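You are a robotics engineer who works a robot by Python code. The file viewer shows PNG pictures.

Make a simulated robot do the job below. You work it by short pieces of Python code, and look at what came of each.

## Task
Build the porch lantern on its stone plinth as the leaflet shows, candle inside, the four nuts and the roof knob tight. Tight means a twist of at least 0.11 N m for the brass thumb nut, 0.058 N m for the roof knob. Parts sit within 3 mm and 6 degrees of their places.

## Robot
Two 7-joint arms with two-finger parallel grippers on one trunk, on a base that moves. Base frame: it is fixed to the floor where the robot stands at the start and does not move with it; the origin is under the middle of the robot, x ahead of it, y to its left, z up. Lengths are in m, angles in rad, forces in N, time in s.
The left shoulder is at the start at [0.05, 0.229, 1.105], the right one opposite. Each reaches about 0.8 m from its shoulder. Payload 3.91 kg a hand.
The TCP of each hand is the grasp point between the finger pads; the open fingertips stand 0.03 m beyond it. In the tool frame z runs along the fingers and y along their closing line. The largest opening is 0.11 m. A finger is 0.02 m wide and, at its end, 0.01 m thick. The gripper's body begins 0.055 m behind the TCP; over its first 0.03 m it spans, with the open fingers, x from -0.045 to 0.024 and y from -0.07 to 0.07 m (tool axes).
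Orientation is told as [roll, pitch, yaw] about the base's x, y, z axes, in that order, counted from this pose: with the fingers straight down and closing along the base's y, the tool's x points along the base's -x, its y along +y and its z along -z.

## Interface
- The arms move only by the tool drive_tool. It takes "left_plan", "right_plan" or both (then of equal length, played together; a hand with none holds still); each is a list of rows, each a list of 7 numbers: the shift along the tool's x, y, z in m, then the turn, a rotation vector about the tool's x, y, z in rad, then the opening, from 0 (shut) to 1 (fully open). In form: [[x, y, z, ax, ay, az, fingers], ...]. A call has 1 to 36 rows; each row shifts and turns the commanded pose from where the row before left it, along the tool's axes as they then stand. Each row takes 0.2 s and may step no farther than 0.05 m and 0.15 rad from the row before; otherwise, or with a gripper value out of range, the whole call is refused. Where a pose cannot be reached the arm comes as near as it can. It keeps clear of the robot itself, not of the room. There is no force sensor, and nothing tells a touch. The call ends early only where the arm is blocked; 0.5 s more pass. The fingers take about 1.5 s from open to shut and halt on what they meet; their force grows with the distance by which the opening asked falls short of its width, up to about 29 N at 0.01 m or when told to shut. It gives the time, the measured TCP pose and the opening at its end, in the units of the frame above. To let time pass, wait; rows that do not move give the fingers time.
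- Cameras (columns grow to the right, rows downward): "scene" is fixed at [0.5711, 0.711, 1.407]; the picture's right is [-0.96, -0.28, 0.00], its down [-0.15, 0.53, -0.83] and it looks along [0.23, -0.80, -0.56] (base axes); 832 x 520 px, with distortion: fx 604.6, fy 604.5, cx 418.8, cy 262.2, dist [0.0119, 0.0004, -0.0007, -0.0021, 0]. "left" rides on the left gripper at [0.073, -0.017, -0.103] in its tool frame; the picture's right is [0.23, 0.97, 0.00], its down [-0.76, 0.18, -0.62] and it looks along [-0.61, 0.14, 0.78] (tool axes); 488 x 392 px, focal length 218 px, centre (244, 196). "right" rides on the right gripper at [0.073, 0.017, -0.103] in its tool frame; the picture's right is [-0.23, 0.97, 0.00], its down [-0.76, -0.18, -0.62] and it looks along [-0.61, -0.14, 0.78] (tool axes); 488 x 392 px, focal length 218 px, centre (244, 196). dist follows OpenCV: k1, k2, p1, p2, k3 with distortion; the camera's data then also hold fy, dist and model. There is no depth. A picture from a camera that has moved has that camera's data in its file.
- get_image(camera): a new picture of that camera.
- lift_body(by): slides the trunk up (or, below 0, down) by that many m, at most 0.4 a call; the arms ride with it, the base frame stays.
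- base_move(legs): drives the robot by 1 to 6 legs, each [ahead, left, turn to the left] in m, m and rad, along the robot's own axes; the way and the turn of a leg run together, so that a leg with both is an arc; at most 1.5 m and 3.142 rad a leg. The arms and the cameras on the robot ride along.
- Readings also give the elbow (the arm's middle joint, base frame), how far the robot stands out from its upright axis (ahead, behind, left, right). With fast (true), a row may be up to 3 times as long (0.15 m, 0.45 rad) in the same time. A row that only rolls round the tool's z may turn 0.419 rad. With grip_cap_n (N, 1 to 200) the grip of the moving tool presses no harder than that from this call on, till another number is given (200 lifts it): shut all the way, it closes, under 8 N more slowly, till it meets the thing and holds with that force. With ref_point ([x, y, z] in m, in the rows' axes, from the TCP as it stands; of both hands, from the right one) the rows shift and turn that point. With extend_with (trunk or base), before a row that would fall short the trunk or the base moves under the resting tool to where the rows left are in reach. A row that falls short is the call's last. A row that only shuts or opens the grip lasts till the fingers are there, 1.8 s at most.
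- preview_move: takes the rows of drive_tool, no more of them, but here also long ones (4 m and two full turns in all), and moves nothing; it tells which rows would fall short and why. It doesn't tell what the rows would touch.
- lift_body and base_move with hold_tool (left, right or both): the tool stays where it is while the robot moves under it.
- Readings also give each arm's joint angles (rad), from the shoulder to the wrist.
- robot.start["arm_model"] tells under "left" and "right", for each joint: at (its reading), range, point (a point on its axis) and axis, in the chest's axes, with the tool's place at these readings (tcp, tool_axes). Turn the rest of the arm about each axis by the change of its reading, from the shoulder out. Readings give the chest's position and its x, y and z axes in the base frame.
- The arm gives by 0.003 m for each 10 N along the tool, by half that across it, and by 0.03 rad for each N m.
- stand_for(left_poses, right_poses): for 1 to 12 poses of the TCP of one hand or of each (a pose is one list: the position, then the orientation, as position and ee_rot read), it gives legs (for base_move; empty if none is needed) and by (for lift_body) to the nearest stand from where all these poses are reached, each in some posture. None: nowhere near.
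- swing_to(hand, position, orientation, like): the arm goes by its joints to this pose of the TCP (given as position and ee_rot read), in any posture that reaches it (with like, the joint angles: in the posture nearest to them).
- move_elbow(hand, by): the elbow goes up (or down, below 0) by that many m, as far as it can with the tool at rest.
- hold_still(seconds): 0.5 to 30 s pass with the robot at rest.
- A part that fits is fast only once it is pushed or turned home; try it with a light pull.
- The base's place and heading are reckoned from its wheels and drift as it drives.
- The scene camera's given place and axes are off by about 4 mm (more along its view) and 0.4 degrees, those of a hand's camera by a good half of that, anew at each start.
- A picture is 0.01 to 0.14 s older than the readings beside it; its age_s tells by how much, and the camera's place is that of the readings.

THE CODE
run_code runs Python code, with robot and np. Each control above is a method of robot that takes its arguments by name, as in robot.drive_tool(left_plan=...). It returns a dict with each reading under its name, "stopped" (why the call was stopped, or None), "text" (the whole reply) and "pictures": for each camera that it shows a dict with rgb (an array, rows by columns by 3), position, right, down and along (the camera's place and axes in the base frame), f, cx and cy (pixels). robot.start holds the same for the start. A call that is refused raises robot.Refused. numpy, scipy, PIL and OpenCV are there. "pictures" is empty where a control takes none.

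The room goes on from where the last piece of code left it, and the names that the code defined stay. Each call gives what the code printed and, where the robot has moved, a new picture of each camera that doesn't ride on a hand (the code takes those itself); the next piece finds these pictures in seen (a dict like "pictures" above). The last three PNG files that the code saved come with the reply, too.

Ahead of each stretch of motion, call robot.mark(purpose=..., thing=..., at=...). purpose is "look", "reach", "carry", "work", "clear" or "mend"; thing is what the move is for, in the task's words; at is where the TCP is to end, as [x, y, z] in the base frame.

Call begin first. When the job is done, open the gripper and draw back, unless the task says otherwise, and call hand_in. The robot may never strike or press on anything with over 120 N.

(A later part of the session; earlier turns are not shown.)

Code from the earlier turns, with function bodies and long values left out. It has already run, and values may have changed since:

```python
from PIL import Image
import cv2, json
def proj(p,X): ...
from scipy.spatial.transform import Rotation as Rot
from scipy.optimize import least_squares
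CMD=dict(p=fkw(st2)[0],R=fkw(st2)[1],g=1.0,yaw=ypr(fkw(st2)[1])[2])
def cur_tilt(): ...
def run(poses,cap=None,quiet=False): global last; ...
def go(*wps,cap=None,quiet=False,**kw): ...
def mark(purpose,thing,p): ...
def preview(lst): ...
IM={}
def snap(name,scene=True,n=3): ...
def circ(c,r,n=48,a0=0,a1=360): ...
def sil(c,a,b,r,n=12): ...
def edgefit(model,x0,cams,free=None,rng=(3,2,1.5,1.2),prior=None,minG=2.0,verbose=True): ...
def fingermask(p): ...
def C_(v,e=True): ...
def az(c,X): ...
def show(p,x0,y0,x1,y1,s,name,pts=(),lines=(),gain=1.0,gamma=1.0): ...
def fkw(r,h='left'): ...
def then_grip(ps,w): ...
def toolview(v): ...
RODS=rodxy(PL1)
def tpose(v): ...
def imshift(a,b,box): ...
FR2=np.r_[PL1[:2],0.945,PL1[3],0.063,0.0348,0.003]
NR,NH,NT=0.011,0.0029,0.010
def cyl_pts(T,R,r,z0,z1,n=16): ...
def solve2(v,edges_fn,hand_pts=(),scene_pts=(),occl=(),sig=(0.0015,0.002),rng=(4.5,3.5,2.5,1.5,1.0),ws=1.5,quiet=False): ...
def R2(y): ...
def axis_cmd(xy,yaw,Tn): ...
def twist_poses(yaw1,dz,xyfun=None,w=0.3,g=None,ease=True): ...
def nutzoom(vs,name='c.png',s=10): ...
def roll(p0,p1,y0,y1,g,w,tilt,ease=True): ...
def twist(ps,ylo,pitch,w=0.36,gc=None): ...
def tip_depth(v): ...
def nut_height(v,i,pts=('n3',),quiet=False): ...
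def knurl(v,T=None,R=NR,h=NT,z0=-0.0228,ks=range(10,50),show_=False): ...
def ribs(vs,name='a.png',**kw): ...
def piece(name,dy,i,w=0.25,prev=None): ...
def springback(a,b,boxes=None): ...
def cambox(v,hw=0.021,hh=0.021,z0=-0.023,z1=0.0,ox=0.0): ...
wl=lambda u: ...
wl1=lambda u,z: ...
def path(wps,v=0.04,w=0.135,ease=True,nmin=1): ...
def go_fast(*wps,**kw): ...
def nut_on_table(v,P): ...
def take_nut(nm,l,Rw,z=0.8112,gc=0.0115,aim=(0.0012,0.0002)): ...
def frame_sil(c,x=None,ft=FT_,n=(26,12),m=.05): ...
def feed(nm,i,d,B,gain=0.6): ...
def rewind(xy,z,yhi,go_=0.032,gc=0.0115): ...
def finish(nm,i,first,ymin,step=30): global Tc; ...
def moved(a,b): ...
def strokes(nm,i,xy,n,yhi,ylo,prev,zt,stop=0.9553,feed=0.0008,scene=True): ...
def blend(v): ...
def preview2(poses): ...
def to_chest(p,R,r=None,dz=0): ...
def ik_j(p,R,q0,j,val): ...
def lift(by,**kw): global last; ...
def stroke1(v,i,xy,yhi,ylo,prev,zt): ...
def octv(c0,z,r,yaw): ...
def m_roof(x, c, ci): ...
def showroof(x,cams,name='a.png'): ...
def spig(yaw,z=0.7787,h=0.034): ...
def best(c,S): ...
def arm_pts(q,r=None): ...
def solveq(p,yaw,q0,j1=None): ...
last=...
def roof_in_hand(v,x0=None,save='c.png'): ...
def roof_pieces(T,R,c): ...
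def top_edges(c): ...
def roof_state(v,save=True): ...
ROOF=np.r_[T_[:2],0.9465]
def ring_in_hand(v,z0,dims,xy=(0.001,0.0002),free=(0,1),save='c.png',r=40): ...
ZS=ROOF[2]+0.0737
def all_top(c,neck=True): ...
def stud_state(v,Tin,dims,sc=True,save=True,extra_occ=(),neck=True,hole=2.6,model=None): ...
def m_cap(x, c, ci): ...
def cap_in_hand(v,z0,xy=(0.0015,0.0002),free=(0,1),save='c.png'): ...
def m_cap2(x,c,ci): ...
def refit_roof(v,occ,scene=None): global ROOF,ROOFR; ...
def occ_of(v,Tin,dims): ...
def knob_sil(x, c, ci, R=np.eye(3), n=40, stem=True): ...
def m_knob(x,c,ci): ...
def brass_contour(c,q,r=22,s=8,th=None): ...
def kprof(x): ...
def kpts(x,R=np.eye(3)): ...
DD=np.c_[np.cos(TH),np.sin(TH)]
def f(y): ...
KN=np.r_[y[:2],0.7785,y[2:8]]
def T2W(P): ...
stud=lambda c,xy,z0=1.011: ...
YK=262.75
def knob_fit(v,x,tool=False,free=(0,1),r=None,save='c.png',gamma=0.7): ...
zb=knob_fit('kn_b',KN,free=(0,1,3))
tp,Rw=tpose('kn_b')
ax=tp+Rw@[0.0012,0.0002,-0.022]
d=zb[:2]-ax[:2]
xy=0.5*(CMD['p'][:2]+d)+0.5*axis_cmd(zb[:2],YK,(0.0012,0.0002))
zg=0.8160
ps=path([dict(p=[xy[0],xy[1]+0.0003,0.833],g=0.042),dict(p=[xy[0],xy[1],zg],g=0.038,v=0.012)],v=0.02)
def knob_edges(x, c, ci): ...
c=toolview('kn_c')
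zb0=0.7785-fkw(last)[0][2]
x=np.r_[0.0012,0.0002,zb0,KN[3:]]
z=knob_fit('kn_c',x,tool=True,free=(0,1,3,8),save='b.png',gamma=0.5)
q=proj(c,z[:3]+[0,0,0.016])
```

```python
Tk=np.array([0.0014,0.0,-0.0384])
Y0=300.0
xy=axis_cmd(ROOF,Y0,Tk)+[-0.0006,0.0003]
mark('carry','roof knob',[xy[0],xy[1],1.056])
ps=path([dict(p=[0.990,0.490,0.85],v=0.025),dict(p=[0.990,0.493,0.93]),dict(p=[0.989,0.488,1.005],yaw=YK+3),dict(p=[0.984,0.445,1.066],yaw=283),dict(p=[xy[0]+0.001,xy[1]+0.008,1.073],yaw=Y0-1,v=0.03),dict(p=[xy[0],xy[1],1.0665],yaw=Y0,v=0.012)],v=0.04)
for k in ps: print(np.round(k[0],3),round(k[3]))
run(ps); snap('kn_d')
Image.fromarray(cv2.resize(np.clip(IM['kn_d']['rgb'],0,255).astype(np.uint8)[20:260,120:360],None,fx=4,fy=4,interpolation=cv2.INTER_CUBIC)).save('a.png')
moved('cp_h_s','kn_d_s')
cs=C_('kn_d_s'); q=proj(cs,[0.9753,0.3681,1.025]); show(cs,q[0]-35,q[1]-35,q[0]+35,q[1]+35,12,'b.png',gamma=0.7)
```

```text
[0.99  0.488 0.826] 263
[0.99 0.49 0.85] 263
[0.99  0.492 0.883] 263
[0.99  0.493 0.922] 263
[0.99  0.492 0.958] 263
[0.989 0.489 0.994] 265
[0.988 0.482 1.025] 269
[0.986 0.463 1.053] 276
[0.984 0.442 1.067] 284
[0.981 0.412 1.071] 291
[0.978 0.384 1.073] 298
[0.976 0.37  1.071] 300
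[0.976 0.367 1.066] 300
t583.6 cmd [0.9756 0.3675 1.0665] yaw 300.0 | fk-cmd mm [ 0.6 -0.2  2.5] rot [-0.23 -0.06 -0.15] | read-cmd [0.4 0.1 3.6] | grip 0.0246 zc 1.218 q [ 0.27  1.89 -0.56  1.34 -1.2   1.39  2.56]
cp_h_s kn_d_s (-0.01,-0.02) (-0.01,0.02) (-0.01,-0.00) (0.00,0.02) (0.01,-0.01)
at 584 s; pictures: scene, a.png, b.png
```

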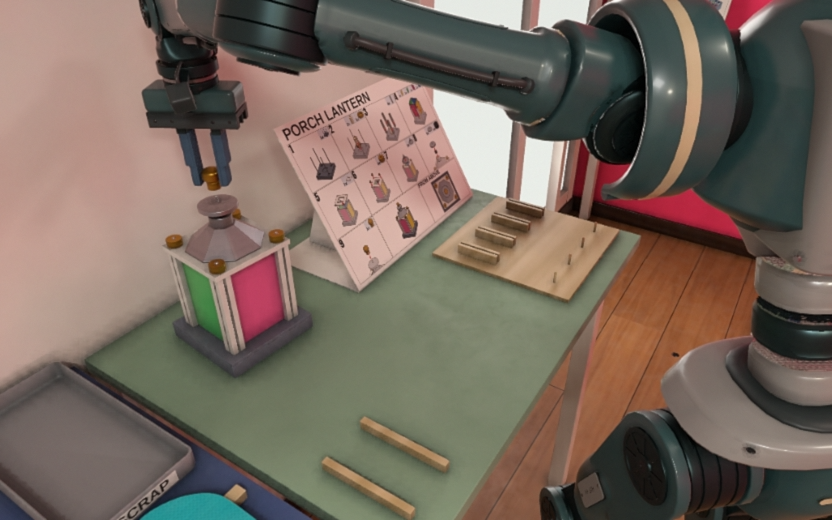

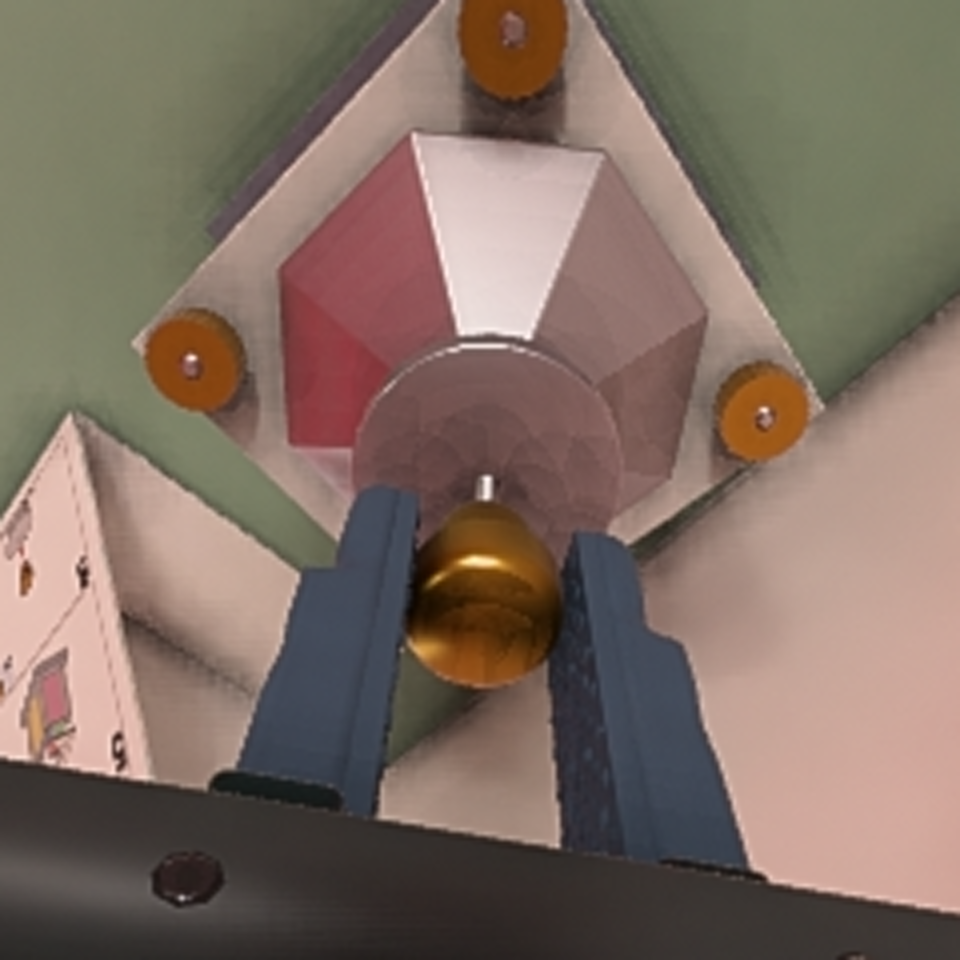

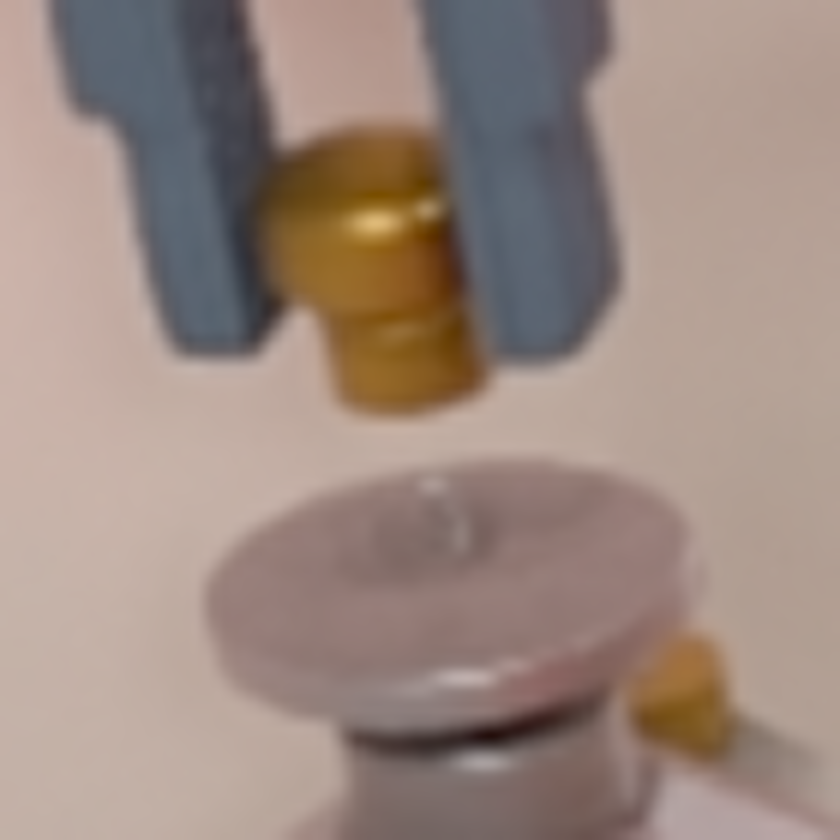

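```python
def kn_occ(v,T): 
    blend(v); tp,Rw=tpose(v); return [cyl_pts(tp+Rw@T,Rw,0.0145,0.028,0.0),cyl_pts(np.r_[ROOF[:2],1.011],np.eye(3),0.029,0.001,-0.012)]
def kn_pose(v,T):
    occ=kn_occ(v,T)
    tp,Rw=solve2(v,lambda c:all_top(c,False),[],[],occ)
    return tp,Rw
tp,Rw=kn_pose('kn_d',Tk)
B=tp+Rw@Tk; print('bottom off',np.round((B[:2]-ROOF[:2])*1000,1),'above tip',np.round((B[2]-ZS)*1000,1))
# knob model: x = [tool x,y,z of foot, Rh, z0, z1, Rs, tilt about tool y]
def kcurves(x,tp,Rw,c,scene):
    R=Rw@Rot.from_rotvec([0,x[7],0]).as_matrix(); B=tp+Rw@x[:3]; Rh,z0,z1,Rs=x[3:7]
    a=az(c,B); cc=lambda z,r,n,a0,a1: (circ([0,0,0],r,n,a0,a1)@Rw)@R.T+B+R[:,2]*z
    if scene: 
        return [cc(0,Rs,14,a-75,a+75)]+sil(c,B+R[:,2]*0.002,B+R[:,2]*0.007,Rs,4)+[k for k in sil(c,B+R[:,2]*(z0+0.001),B+R[:,2]*(z1-0.001),Rh,5) if proj(c,k).mean(0)[0]<proj(c,B+R[:,2]*z1)[0]]
    return [cc(0,Rs,10,a-45,a+45),cc(z0,Rh,5,a-70,a-45),cc(z0,Rh,5,a+45,a+70),cc(z1,Rh,18,a+180-70,a+180+70)]
ch=C_('kn_d'); cs=C_('kn_d_s'); cc_=toolview('kn_c'); cc_['mask']=fingermask(IM['kn_c'])
def mk(x,c,ci):
    if ci==2: return kcurves(x,np.zeros(3),np.eye(3),c,False)
    return kcurves(x,tp,Rw,c,ci==1)
x=np.r_[Tk,0.0128,0.0135,0.023,0.0083,0]
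xk0=x.copy()
x=edgefit(mk,x,[ch,cs,cc_],free=[0,1,3,4,5,6],rng=(2,1.5,1.2,1))
XK=x.copy()
stud=lambda c,xy=ROOF[:2],z0=1.011:sil(c,np.r_[xy,z0],np.r_[xy,ZS-0.001],0.0025,6)+[circ(np.r_[xy,ZS],0.0015,16)]
q=proj(ch,B); show(ch,q[0]-45,q[1]-50,q[0]+45,q[1]+45,10,'a.png',gamma=0.7,lines=mk(x,ch,0)+[(k,2) for k in stud(ch)]+[(circ(np.r_[ROOF[:2],1.0065],0.0268),1)])
q=proj(cs,B); show(cs,q[0]-25,q[1]-22,q[0]+25,q[1]+30,18,'b.png',gamma=0.8,lines=mk(x,cs,1)+[(k,2) for k in stud(cs)]+[(circ(np.r_[ROOF[:2],1.0065],0.0268),1)])
```

```text
hand pts [] scene pts [] edges 215 0.15
 true-cmd [-0.1  1.2  2.7] [-0.25 -0.05 -0.21]
bottom off [ 1.  -0.9] above tip 10.6
fit [ 0.0003 -0.0001 -0.0384  0.0121  0.0145  0.0264  0.0079  0.    ] n,med [(29, 0.41), (27, 0.17), (29, 0.11)]
at 584 s; pictures: a.png, b.png
```

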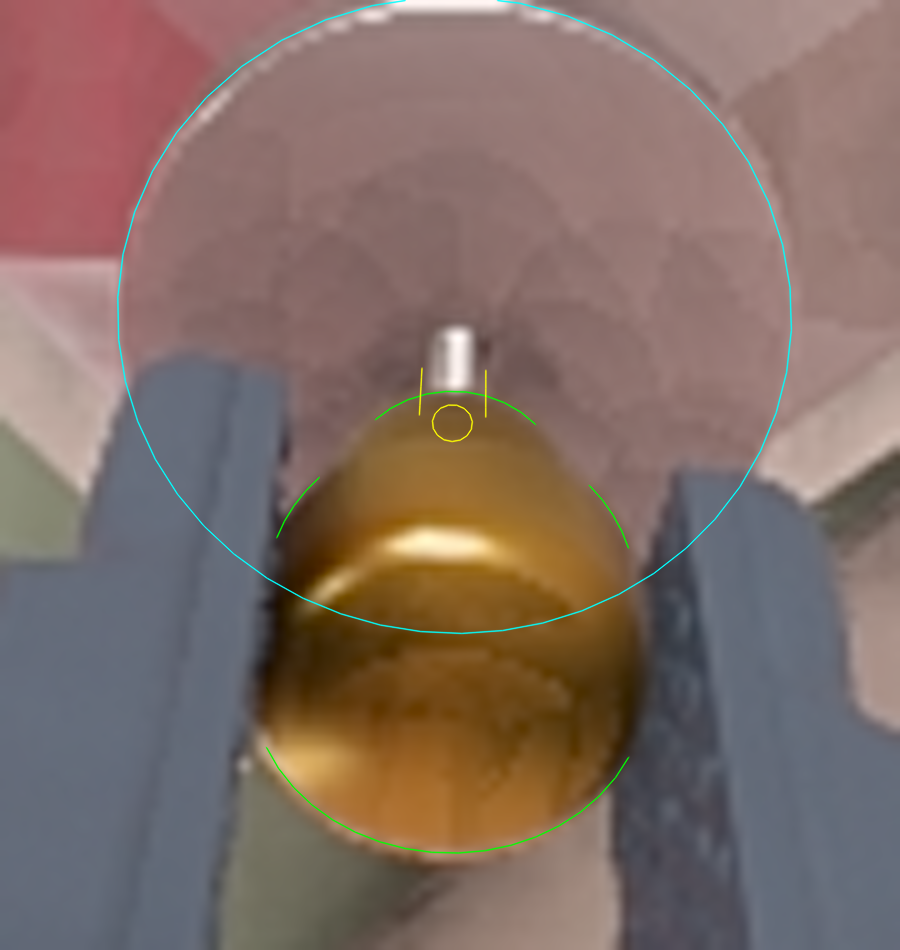

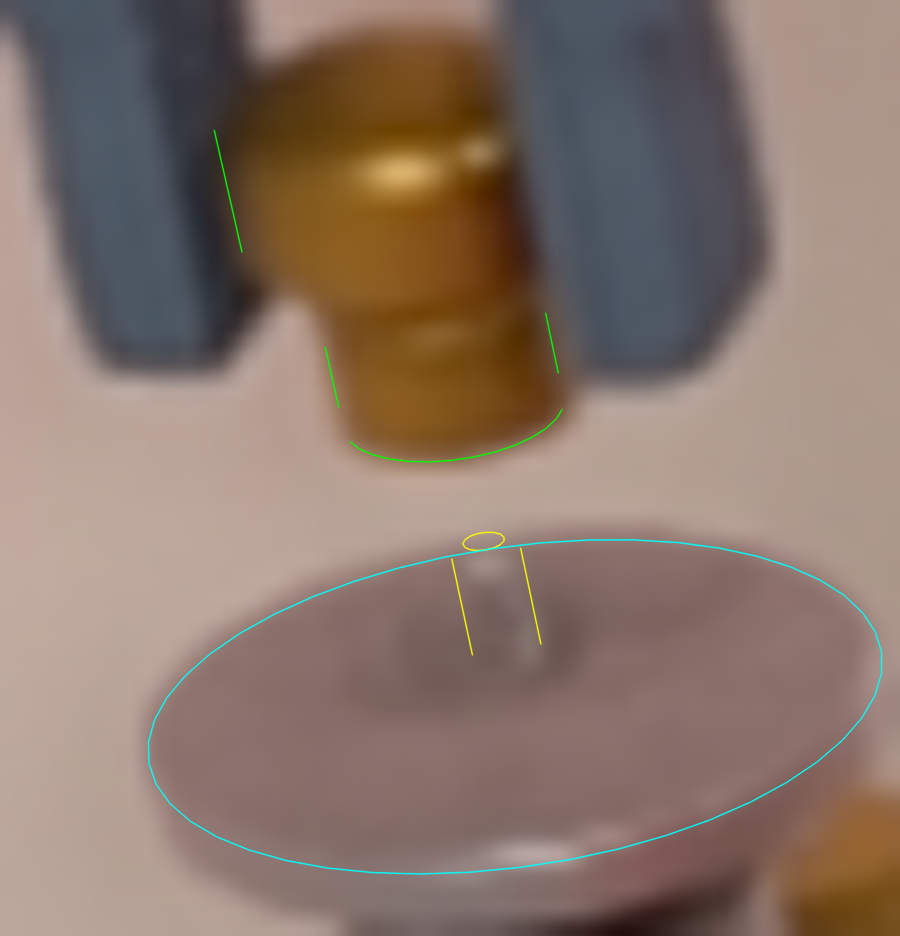

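```python
Tk=np.array([0.0005,-0.0001,-0.0384]); XK[:3]=Tk; XK[3:7]=[0.0124,0.0145,0.0255,0.008]
def kn_state(v,save=True,free=(0,1),sc_z=False):
    global tp,Rw
    tp,Rw=kn_pose(v,Tk); ch=C_(v); cs=C_(v+'_s')
    m=lambda x,c,ci:kcurves(x,tp,Rw,c,ci==1)
    x=edgefit(m,XK.copy(),[ch,cs],free=list(free),rng=(2,1.5,1.2,1))
    B=tp+Rw@x[:3]; B0=tp+Rw@Tk
    print('foot off',np.round((B[:2]-ROOF[:2])*1000,1),'(nominal',np.round((B0[:2]-ROOF[:2])*1000,1),') above tip %.1f'%((B[2]-ZS)*1000),'foot z %.4f'%B[2],'tilt',np.round(np.degrees(np.cross([0,0,1],Rw[:,2]))[:2],2))
    if save:
        q=proj(ch,B); show(ch,q[0]-45,q[1]-50,q[0]+45,q[1]+45,9,'a.png',gamma=0.7,lines=m(x,ch,0)+[(k,2) for k in stud(ch)]+[(circ(np.r_[ROOF[:2],1.0065],0.0268),1)])
        q=proj(cs,np.r_[ROOF[:2],1.02]); show(cs,q[0]-25,q[1]-25,q[0]+25,q[1]+27,16,'b.png',gamma=0.8,lines=m(x,cs,1)+[(circ(np.r_[ROOF[:2],1.0065],0.0268),1)])
    return B,B0,x
B0=tp+Rw@Tk; d=ROOF[:2]-B0[:2]; print(np.round(d*1000,2))
go(dict(dp=[d[0],d[1],-0.0085]),v=0.006); snap('kn_e')
B,B0,x=kn_state('kn_e')
```

```text
[-0.46  0.19]
t584.4 cmd [0.9752 0.3676 1.058 ] yaw 300.0 | fk-cmd mm [0.  0.7 0.3] rot [-0.12  0.06 -0.19] | read-cmd [-0.1  1.2  1.1] | grip 0.0246 zc 1.218 q [ 0.27  1.88 -0.58  1.35 -1.2   1.36  2.56]
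Traceback (most recent call last):
  File "code16", line 54, in C_
    c=cam(v,e)
  File "code15", line 7, in cam
    return scenecam(IM[v]) if isscene(v) else handcam(IM[v],e=VE.get(v,np.zeros(6)) if e else np.zeros(6))
                                              ~~~~~~~^^^^^^^^^^^^^^^^^^^^^^^^^^^^^^^^^^^^^^^^^^^^^^^^^^^^^
  File "code14", line 24, in handcam
    R=rv(e[3:])@p['tR']; q=mk(p,p['tp']+e[:3]+R@(pc0+m[:3]),R@Rc0@rv(m[3:])); q['cx']=243.5;q['cy']=195.5; return q
                           ~~^^^^^^^^^^^^^^^^^^^^^^^^^^^^^^^^^^^^^^^^^^^^^^^
  File "code194", line 18, in mk
    if ci==2: return kcurves(x,np.zeros(3),np.eye(3),c,False)
       ^^^^^
ValueError: The truth value of an array with more than one element is ambiguous. Use a.any() or a.all()
at 584 s; pictures: scene
```

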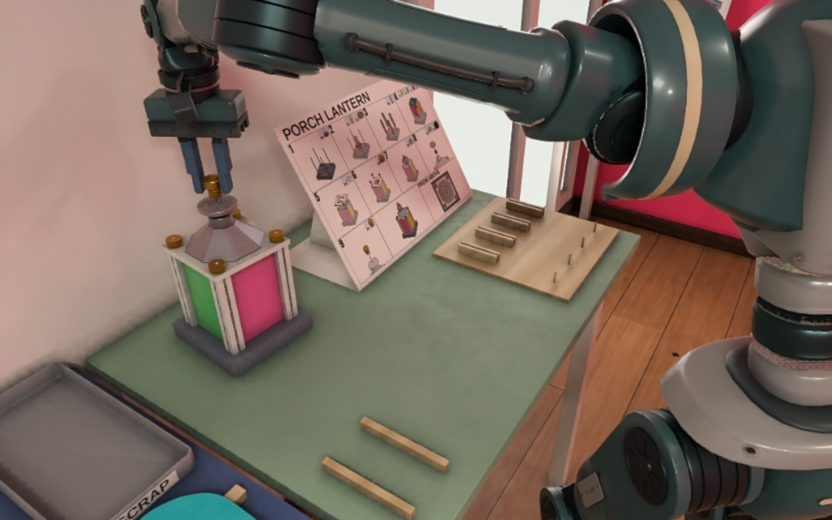

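```python
def mk(p,pos,R): 
    q=dict(p); q.update(position=pos,right=R[:,0],down=R[:,1],along=R[:,2]); return q
B,B0,x=kn_state('kn_e')
y=refit_roof('kn_e',kn_occ('kn_e',Tk))
```

```text
hand pts [] scene pts [] edges 214 0.17
 true-cmd [-0.6  2.2  0.5] [-0.14  0.   -0.26]
fit [ 0.001   0.     -0.0384  0.0124  0.0145  0.0255  0.008   0.    ] n,med [(24, 0.13), (26, 0.22)]
foot off [-0.2  0.8] (nominal [-0.5  1.1] ) above tip -0.1 foot z 1.0201 tilt [-0.14  0.  ]
kn_e roof moved [0.03 0.02] 0.09
at 584 s; pictures: a.png, b.png
```

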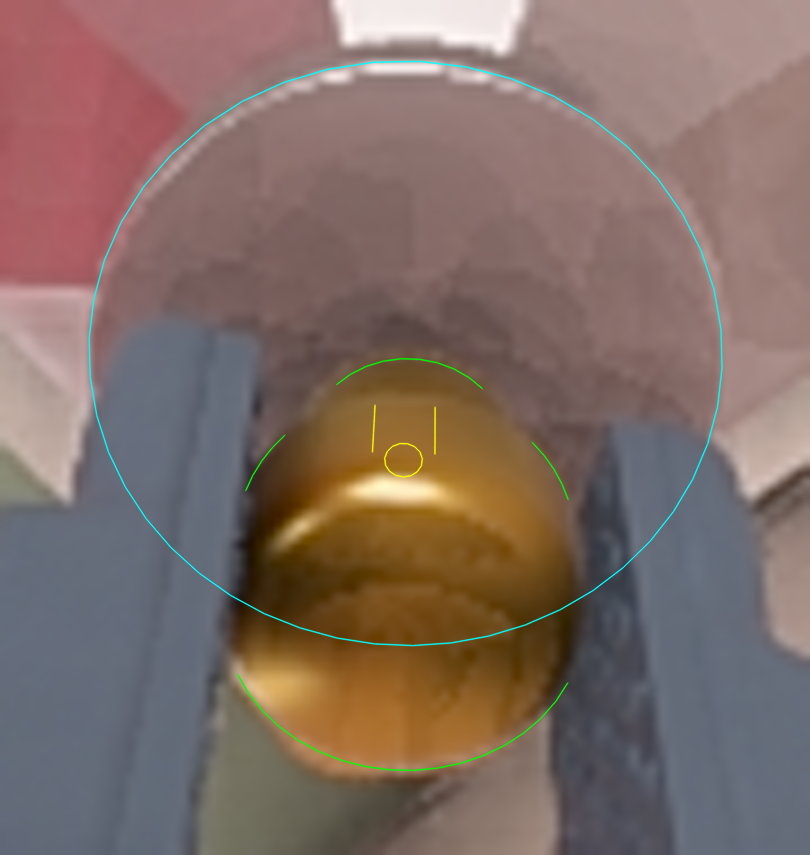

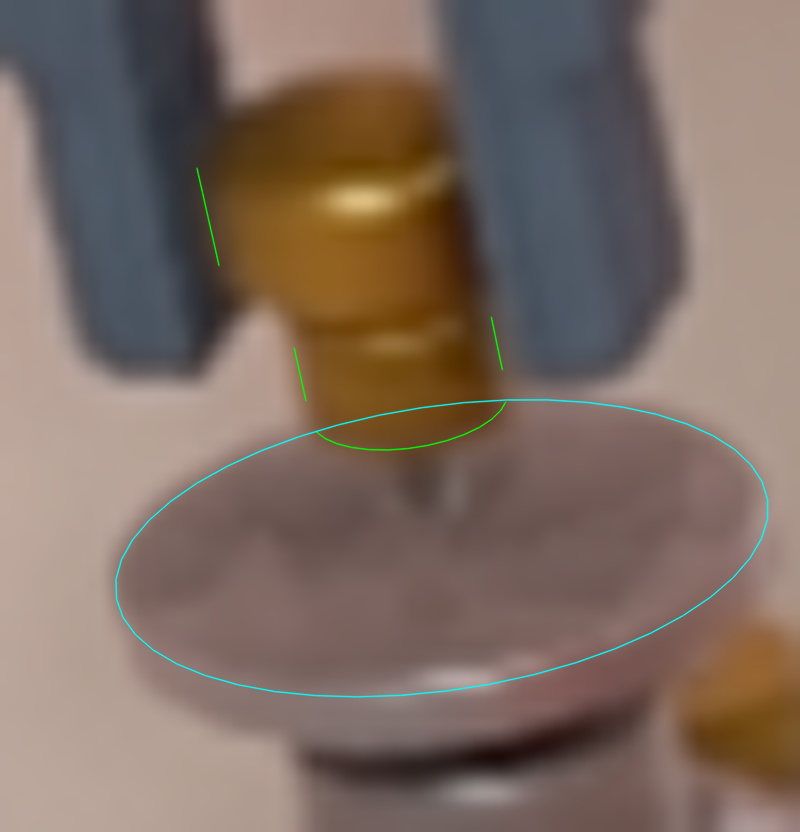

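```python
print('in hand shift',imshift(IM['kn_d'],IM['kn_e'],(226,150,256,182)))
ps=path([dict(dp=[0.0004,-0.0009,-0.0005],v=0.002),dict(dp=[0,0,-0.0045],v=0.002)],v=0.002)
print(len(ps)); run(ps); snap('kn_f')
B,B0,x=kn_state('kn_f')
y=refit_roof('kn_f',kn_occ('kn_f',Tk))
print('in hand shift',imshift(IM['kn_d'],IM['kn_f'],(226,150,256,182)))
```

```text
in hand shift [-0.0083 -0.0145]
4
t585.5 cmd [0.9756 0.3667 1.053 ] yaw 300.0 | fk-cmd mm [-0.   0.7  0.2] rot [-0.03  0.18 -0.2 ] | read-cmd [0.1 0.6 0.9] | grip 0.0246 zc 1.218 q [ 0.26  1.87 -0.58  1.34 -1.21  1.36  2.56]
 hand pts [] scene pts [] edges 209 0.22
 true-cmd [-1.1  3.1  0.2] [-0.74 -0.18 -0.31]
fit [ 0.0008 -0.0001 -0.0384  0.0124  0.0145  0.0255  0.008   0.    ] n,med [(27, 0.19), (24, 0.28)]
foot off [-0.3  0.4] (nominal [-0.5  0.6] ) above tip -5.4 foot z 1.0148 tilt [-0.75 -0.18]
kn_f roof moved [ 0.19 -0.68] 0.14
in hand shift [-0.0382  0.214 ]
at 586 s; pictures: scene, a.png, b.png
```

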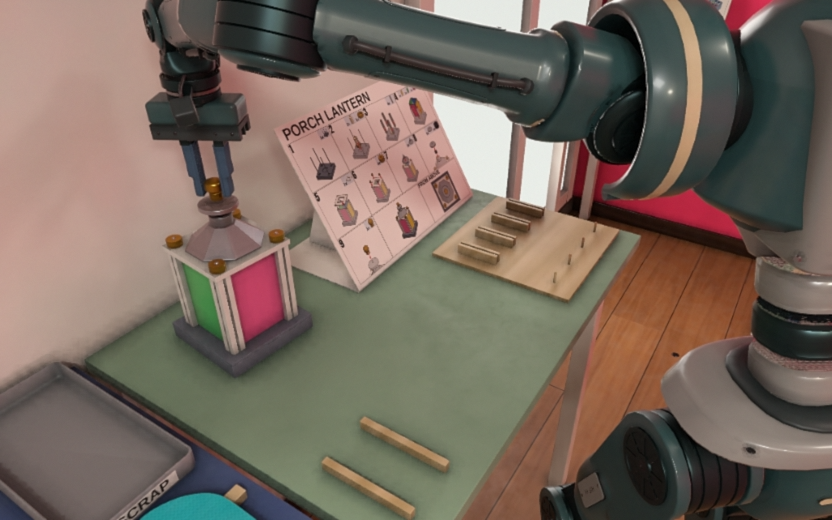

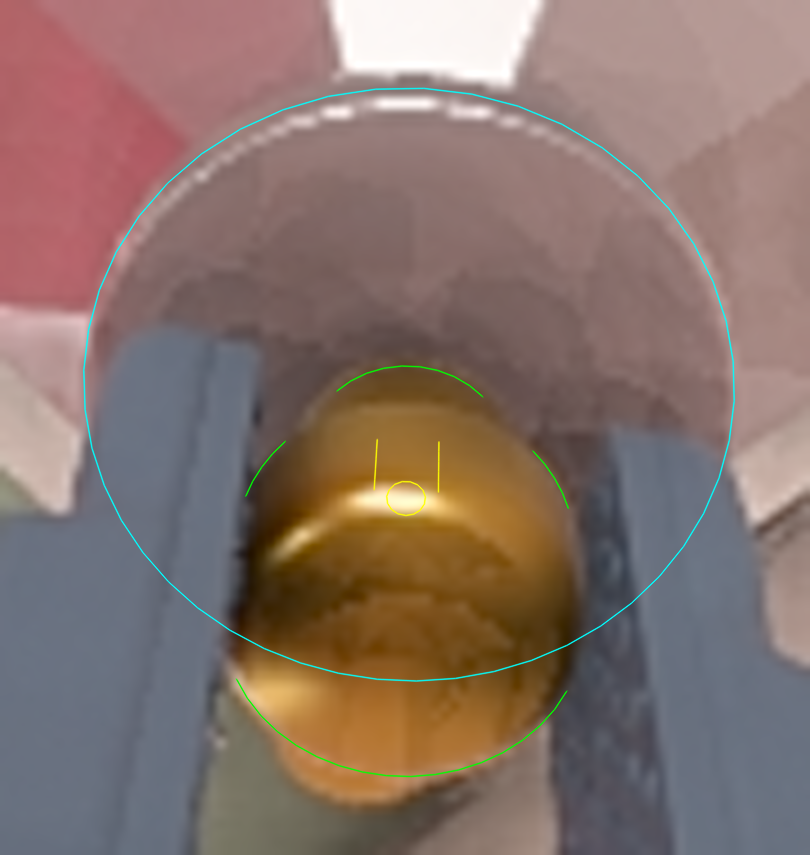

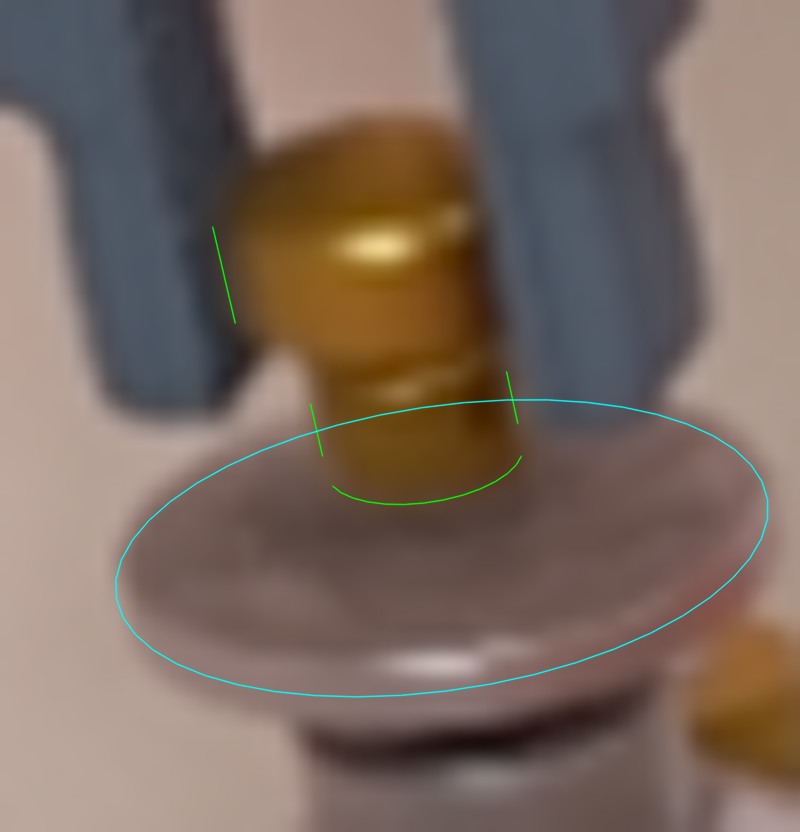

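```python
mark('work','roof knob',[0.975,0.3672,1.048])
go(dict(dp=[-0.0005,0.0005,-0.002]),v=0.0015); snap('kn_g')
def frame_only(v):
    occ=kn_occ(v,Tk)+[cyl_pts(ROOF,np.eye(3),0.056,0,0.001)]
    return solve2(v,lambda c:[k for k in frame_sil(c) if np.abs(R2(-np.degrees(FR2[3]))@(k.mean(0)[:2]-FR2[:2])).max()>0.05]+[circ(np.r_[RODS[j][:2],0.955],NR,24) for j in range(4)],[],[],occ,quiet=True)
for v in ['kn_d','kn_e','kn_f','kn_g']:
    tp,Rw=frame_only(v); B=tp+Rw@np.array([0.0012,0.0002,-0.0384])
    y=refit_roof(v,kn_occ(v,Tk))
    print(v,'axis',np.round(B,4),'fkz',round(IM[v]['tp'][2],4),'cmdz',round(IM[v]['cmd']['p'][2],4),'tilt',np.round(np.degrees(np.cross([0,0,1],Rw[:,2]))[:2],2),'scene shift',imshift(IM['kn_e_s'],IM[v+'_s'],(150,95,250,140)) if v!='kn_d' else '', 'in hand',imshift(IM['kn_d'],IM[v],(226,150,256,182)))
cs=C_('kn_g_s'); q=proj(cs,np.r_[ROOF[:2],1.02]); show(cs,q[0]-25,q[1]-25,q[0]+25,q[1]+27,16,'b.png',gamma=0.7)
```

```text
t586.2 cmd [0.9751 0.3672 1.051 ] yaw 300.0 | fk-cmd mm [0.2 0.4 2. ] rot [-0.23 -0.02 -0.14] | read-cmd [-0.7 -0.4  2.7] | grip 0.0246 zc 1.218 q [ 0.27  1.87 -0.59  1.35 -1.21  1.35  2.56]
kn_d roof moved [ 0.06 -0.01] 0.16
kn_d axis [0.9763 0.3674 1.0308] fkz 1.069 cmdz 1.0665 tilt [-0.17 -0.07] scene shift  in hand [ 0. -0.]
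kn_e roof moved [0.03 0.02] 0.09
kn_e axis [0.9753 0.3688 1.0201] fkz 1.0583 cmdz 1.058 tilt [-0.11 -0.02] scene shift [0. 0.] in hand [-0.0083 -0.0145]
kn_f roof moved [ 0.19 -0.68] 0.14
kn_f axis [0.9756 0.3674 1.0153] fkz 1.0532 cmdz 1.053 tilt [-0.07 -0.  ] scene shift [1.3602 3.3204] in hand [-0.0382  0.214 ]
kn_g roof moved [-0.09 -1.08] 0.18
kn_g axis [0.975  0.3676 1.0147] fkz 1.053 cmdz 1.051 tilt [-0.16 -0.09] scene shift [1.6134 4.1965] in hand [-0.0195  0.0738]
at 586 s; pictures: scene, b.png
```

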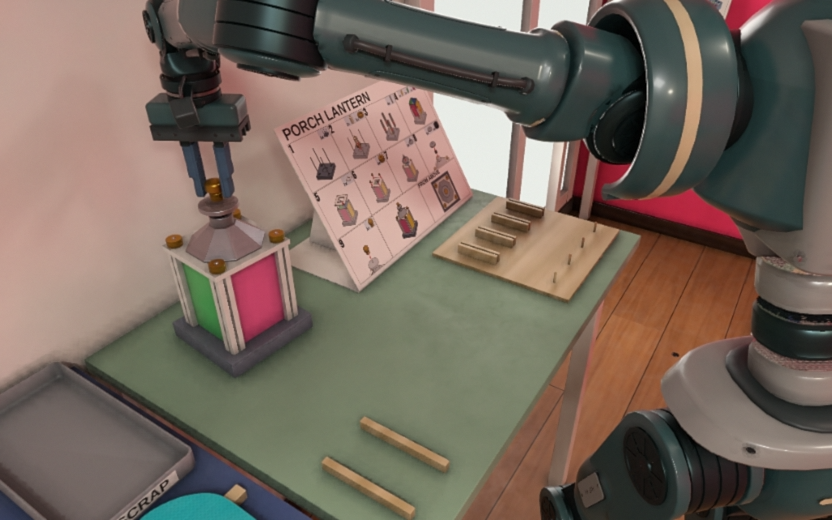

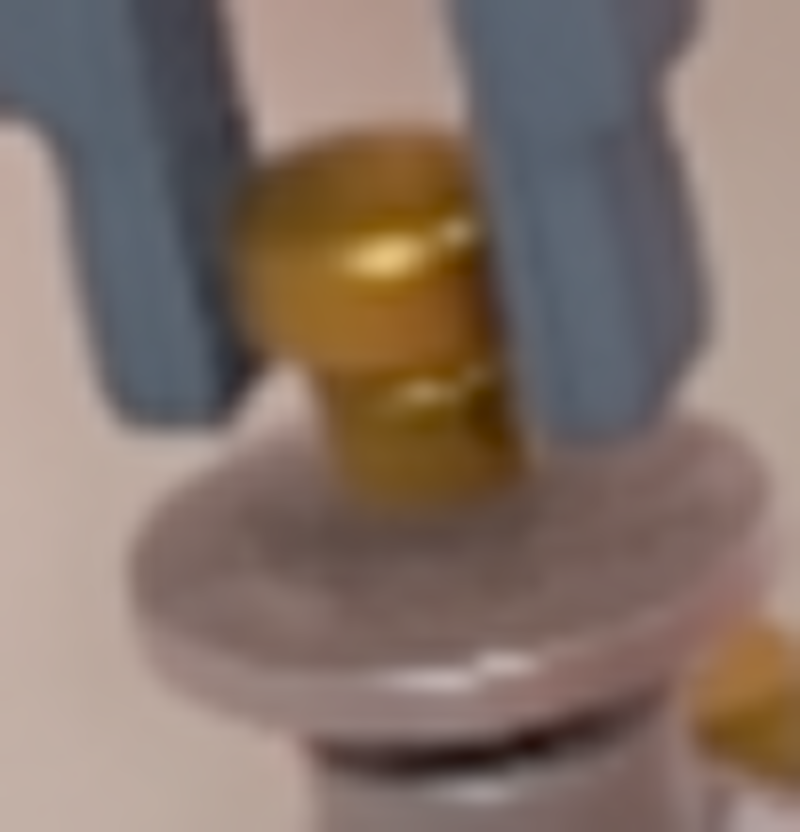

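```python
p0=CMD['p'].copy(); t=cur_tilt()
p1=p0+[-0.0004,0.0003,-0.0008]
ps=roll(p0,p1,300,250,0.0185,0.25,t,ease=False)
ps=twist(ps,-3,0.0008,w=0.33)
print(len(ps)); run(ps); snap('kn_h')
def kn_rep(v):
    tp,Rw=frame_only(v); B=tp+Rw@np.array([0.0012,0.0002,-0.0384])
    y=refit_roof(v,kn_occ(v,Tk))
    print(v,'axis',np.round(B,4),'fkz',round(IM[v]['tp'][2],4),'cmdz',round(IM[v]['cmd']['p'][2],4),'tilt',np.round(np.degrees(np.cross([0,0,1],Rw[:,2]))[:2],2),'grip',IM[v]['grip'])
    if v+'_s' in IM:
        cs=C_(v+'_s'); q=proj(cs,np.r_[ROOF[:2],1.02]); show(cs,q[0]-25,q[1]-25,q[0]+25,q[1]+27,16,'b.png',gamma=0.7); moved('cp_h_s',v+'_s')
    Image.fromarray(cv2.resize(np.clip(IM[v]['rgb'],0,255).astype(np.uint8)[20:230,135:345],None,fx=4,fy=4,interpolation=cv2.INTER_CUBIC)).save('a.png')
kn_rep('kn_h')
```

```text
19
t590.3 cmd [0.9747 0.3675 1.0496] yaw -3.0 | fk-cmd mm [-1.2  0.8  3.8] rot [-0.09 -0.08 -0.03] | read-cmd [-2.  -0.1  2.4] | grip 0.0246 zc 1.218 q [ 0.56  1.78 -0.73  1.36 -1.36  1.46 -2.69]
kn_h roof moved [-0.93  0.12] 0.12
kn_h axis [0.974  0.3685 1.0141] fkz 1.0534 cmdz 1.0496 tilt [-0.02 -0.05] grip 0.0246
cp_h_s kn_h_s (-0.01,-0.01) (-0.14,0.02) (-0.02,-0.01) (0.03,0.06) (0.04,-0.03)
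at 590 s; pictures: scene, b.png, a.png
```

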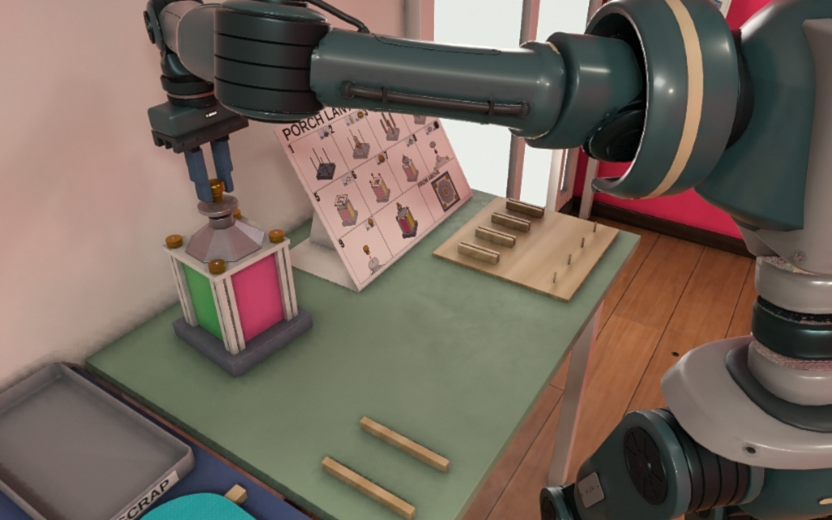

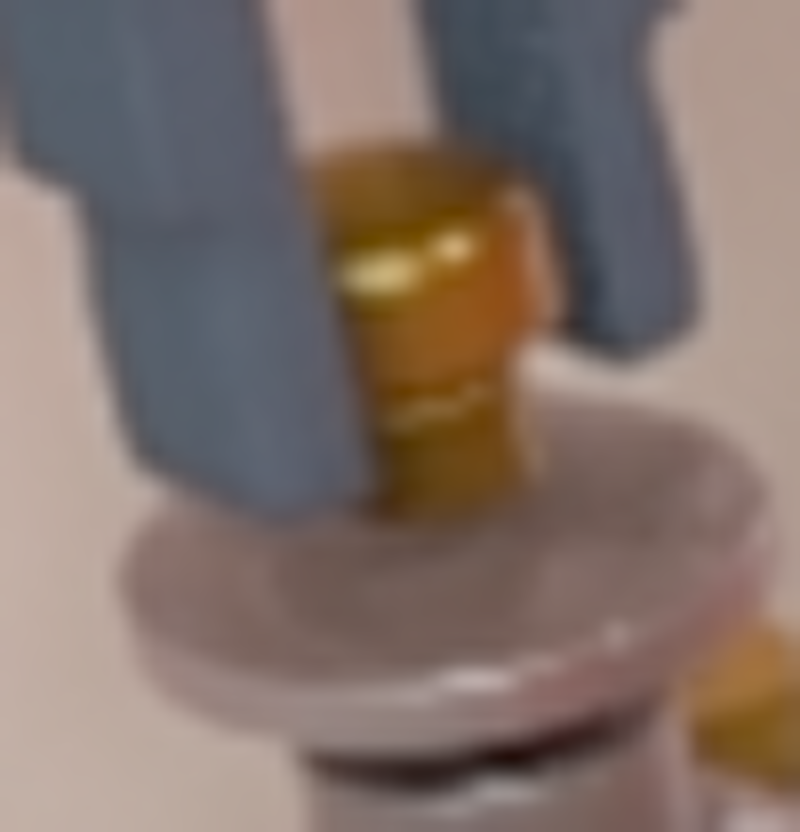

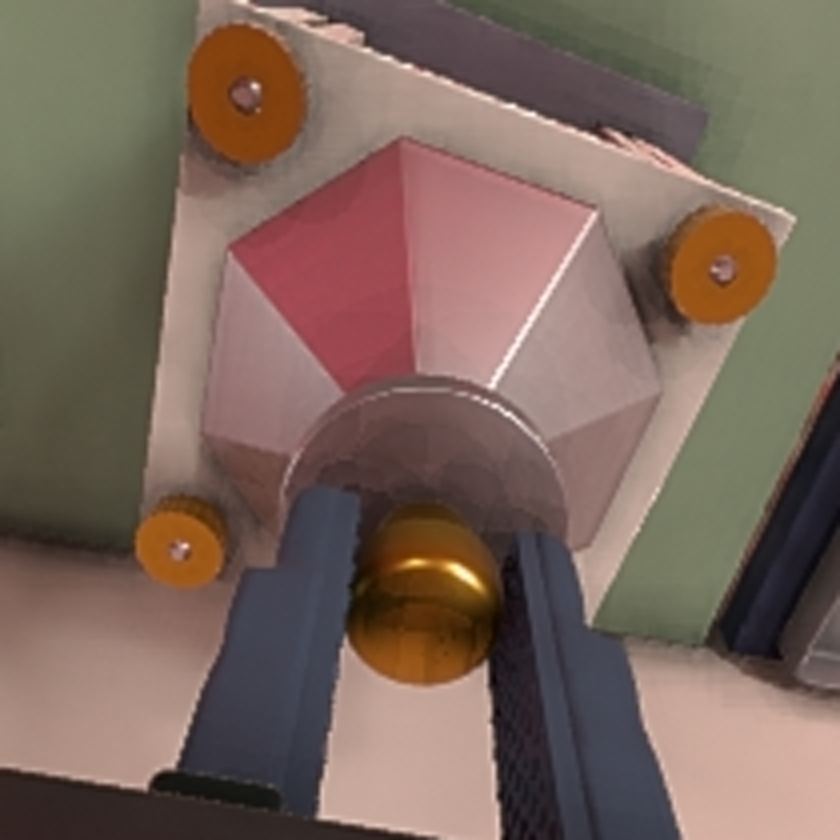

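```python
XY=np.array([0.9749,0.3672])
ps=rewind(XY,1.0505,312,go_=0.038,gc=0.0185)
ps=twist(ps,-3,0.0008)
print(len(ps)); run(ps); snap('kn_i')
kn_rep('kn_i')
def kn_h(a,b):
    cs=C_(a+'_s'); q=proj(cs,np.r_[ROOF[:2],1.02]); x0_,y0_=int(q[0])-25,int(q[1])-25
    s1=imshift(IM[a+'_s'],IM[b+'_s'],(x0_+23,y0_+12,x0_+32,y0_+28)); s2=imshift(IM[a+'_s'],IM[b+'_s'],(x0_+12,y0_+38,x0_+44,y0_+52))
    print('knob px',np.round(s1,2),'cap px',np.round(s2,2),'knob-cap down mm %.2f'%((s1[1]-s2[1])/0.68))
kn_h('kn_h','kn_i')
```

```text
34
t598.3 cmd [0.9749 0.3672 1.0498] yaw -3.0 | fk-cmd mm [-0.4  1.7  3.2] rot [-0.21 -0.   -0.16] | read-cmd [-0.4  1.5  2.7] | grip 0.0246 zc 1.218 q [ 0.56  1.78 -0.73  1.35 -1.36  1.46 -2.7 ]
kn_i roof moved [-0.55  0.17] 0.04
kn_i axis [0.9749 0.3689 1.0139] fkz 1.053 cmdz 1.0498 tilt [-0.1  -0.05] grip 0.0246
cp_h_s kn_i_s (-0.00,0.06) (-0.07,0.07) (-0.01,-0.05) (0.02,0.03) (0.01,-0.02)
knob px [-0.34  0.32] cap px [-0.38 -0.15] knob-cap down mm 0.69
at 598 s; pictures: scene, b.png, a.png
```

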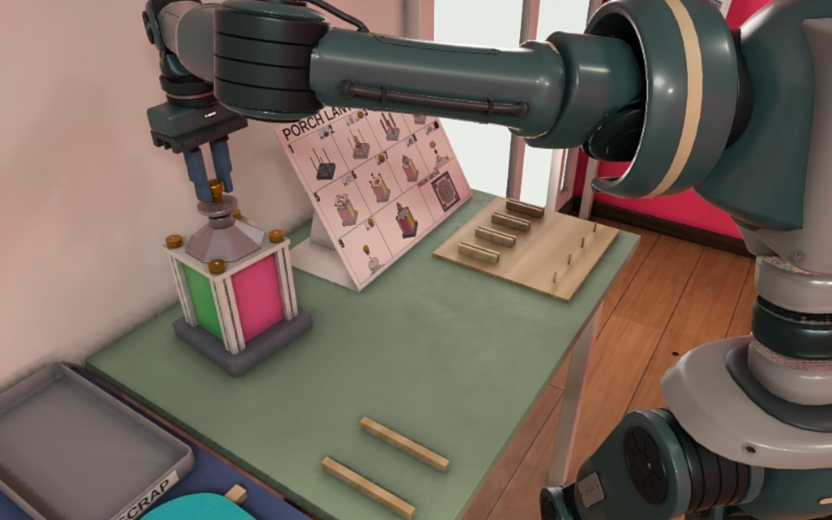

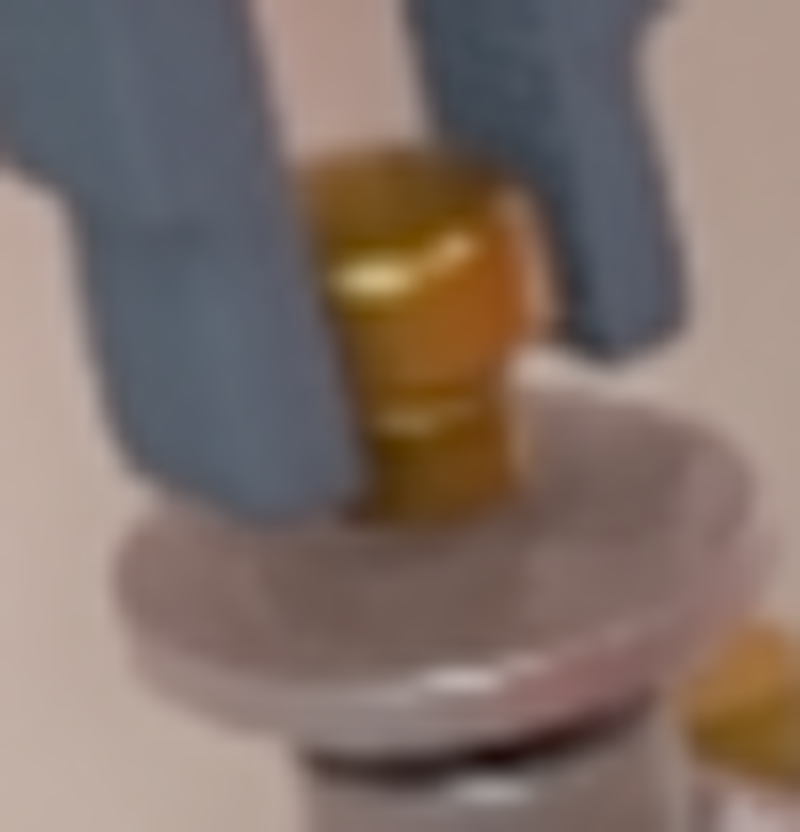

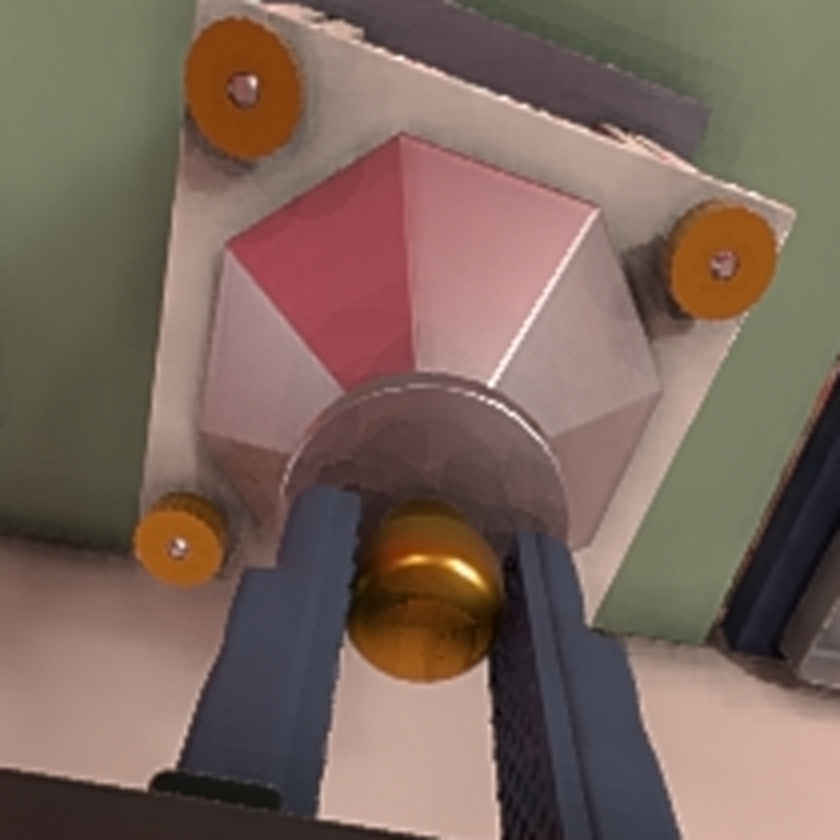

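```python
XY=np.array([0.9747,0.3669])
ps=rewind(XY,CMD['p'][2],312,go_=0.038,gc=0.0205)
ps=twist(ps,-3,0.0008)
run(ps); snap('kn_j')
kn_rep('kn_j'); kn_h('kn_i','kn_j'); kn_h('kn_h','kn_j')
```

```text
t607.0 cmd [0.9747 0.3669 1.0491] yaw -3.0 | fk-cmd mm [0.6 1.4 2.9] rot [-0.02  0.01 -0.1 ] | read-cmd [0.9 0.7 2.6] | grip 0.0249 zc 1.218 q [ 0.55  1.78 -0.71  1.35 -1.36  1.46 -2.7 ]
kn_j roof moved [-0.54 -0.05] -0.16
kn_j axis [0.9754 0.3683 1.0132] fkz 1.052 cmdz 1.0491 tilt [ 0.1 -0. ] grip 0.0249
cp_h_s kn_j_s (-0.01,0.03) (-0.06,0.05) (-0.03,-0.05) (0.03,0.02) (0.04,-0.02)
knob px [0.08 0.15] cap px [ 0.03 -0.34] knob-cap down mm 0.73
knob px [-0.42  0.5 ] cap px [-0.25 -0.48] knob-cap down mm 1.43
at 607 s; pictures: scene, b.png, a.png
```

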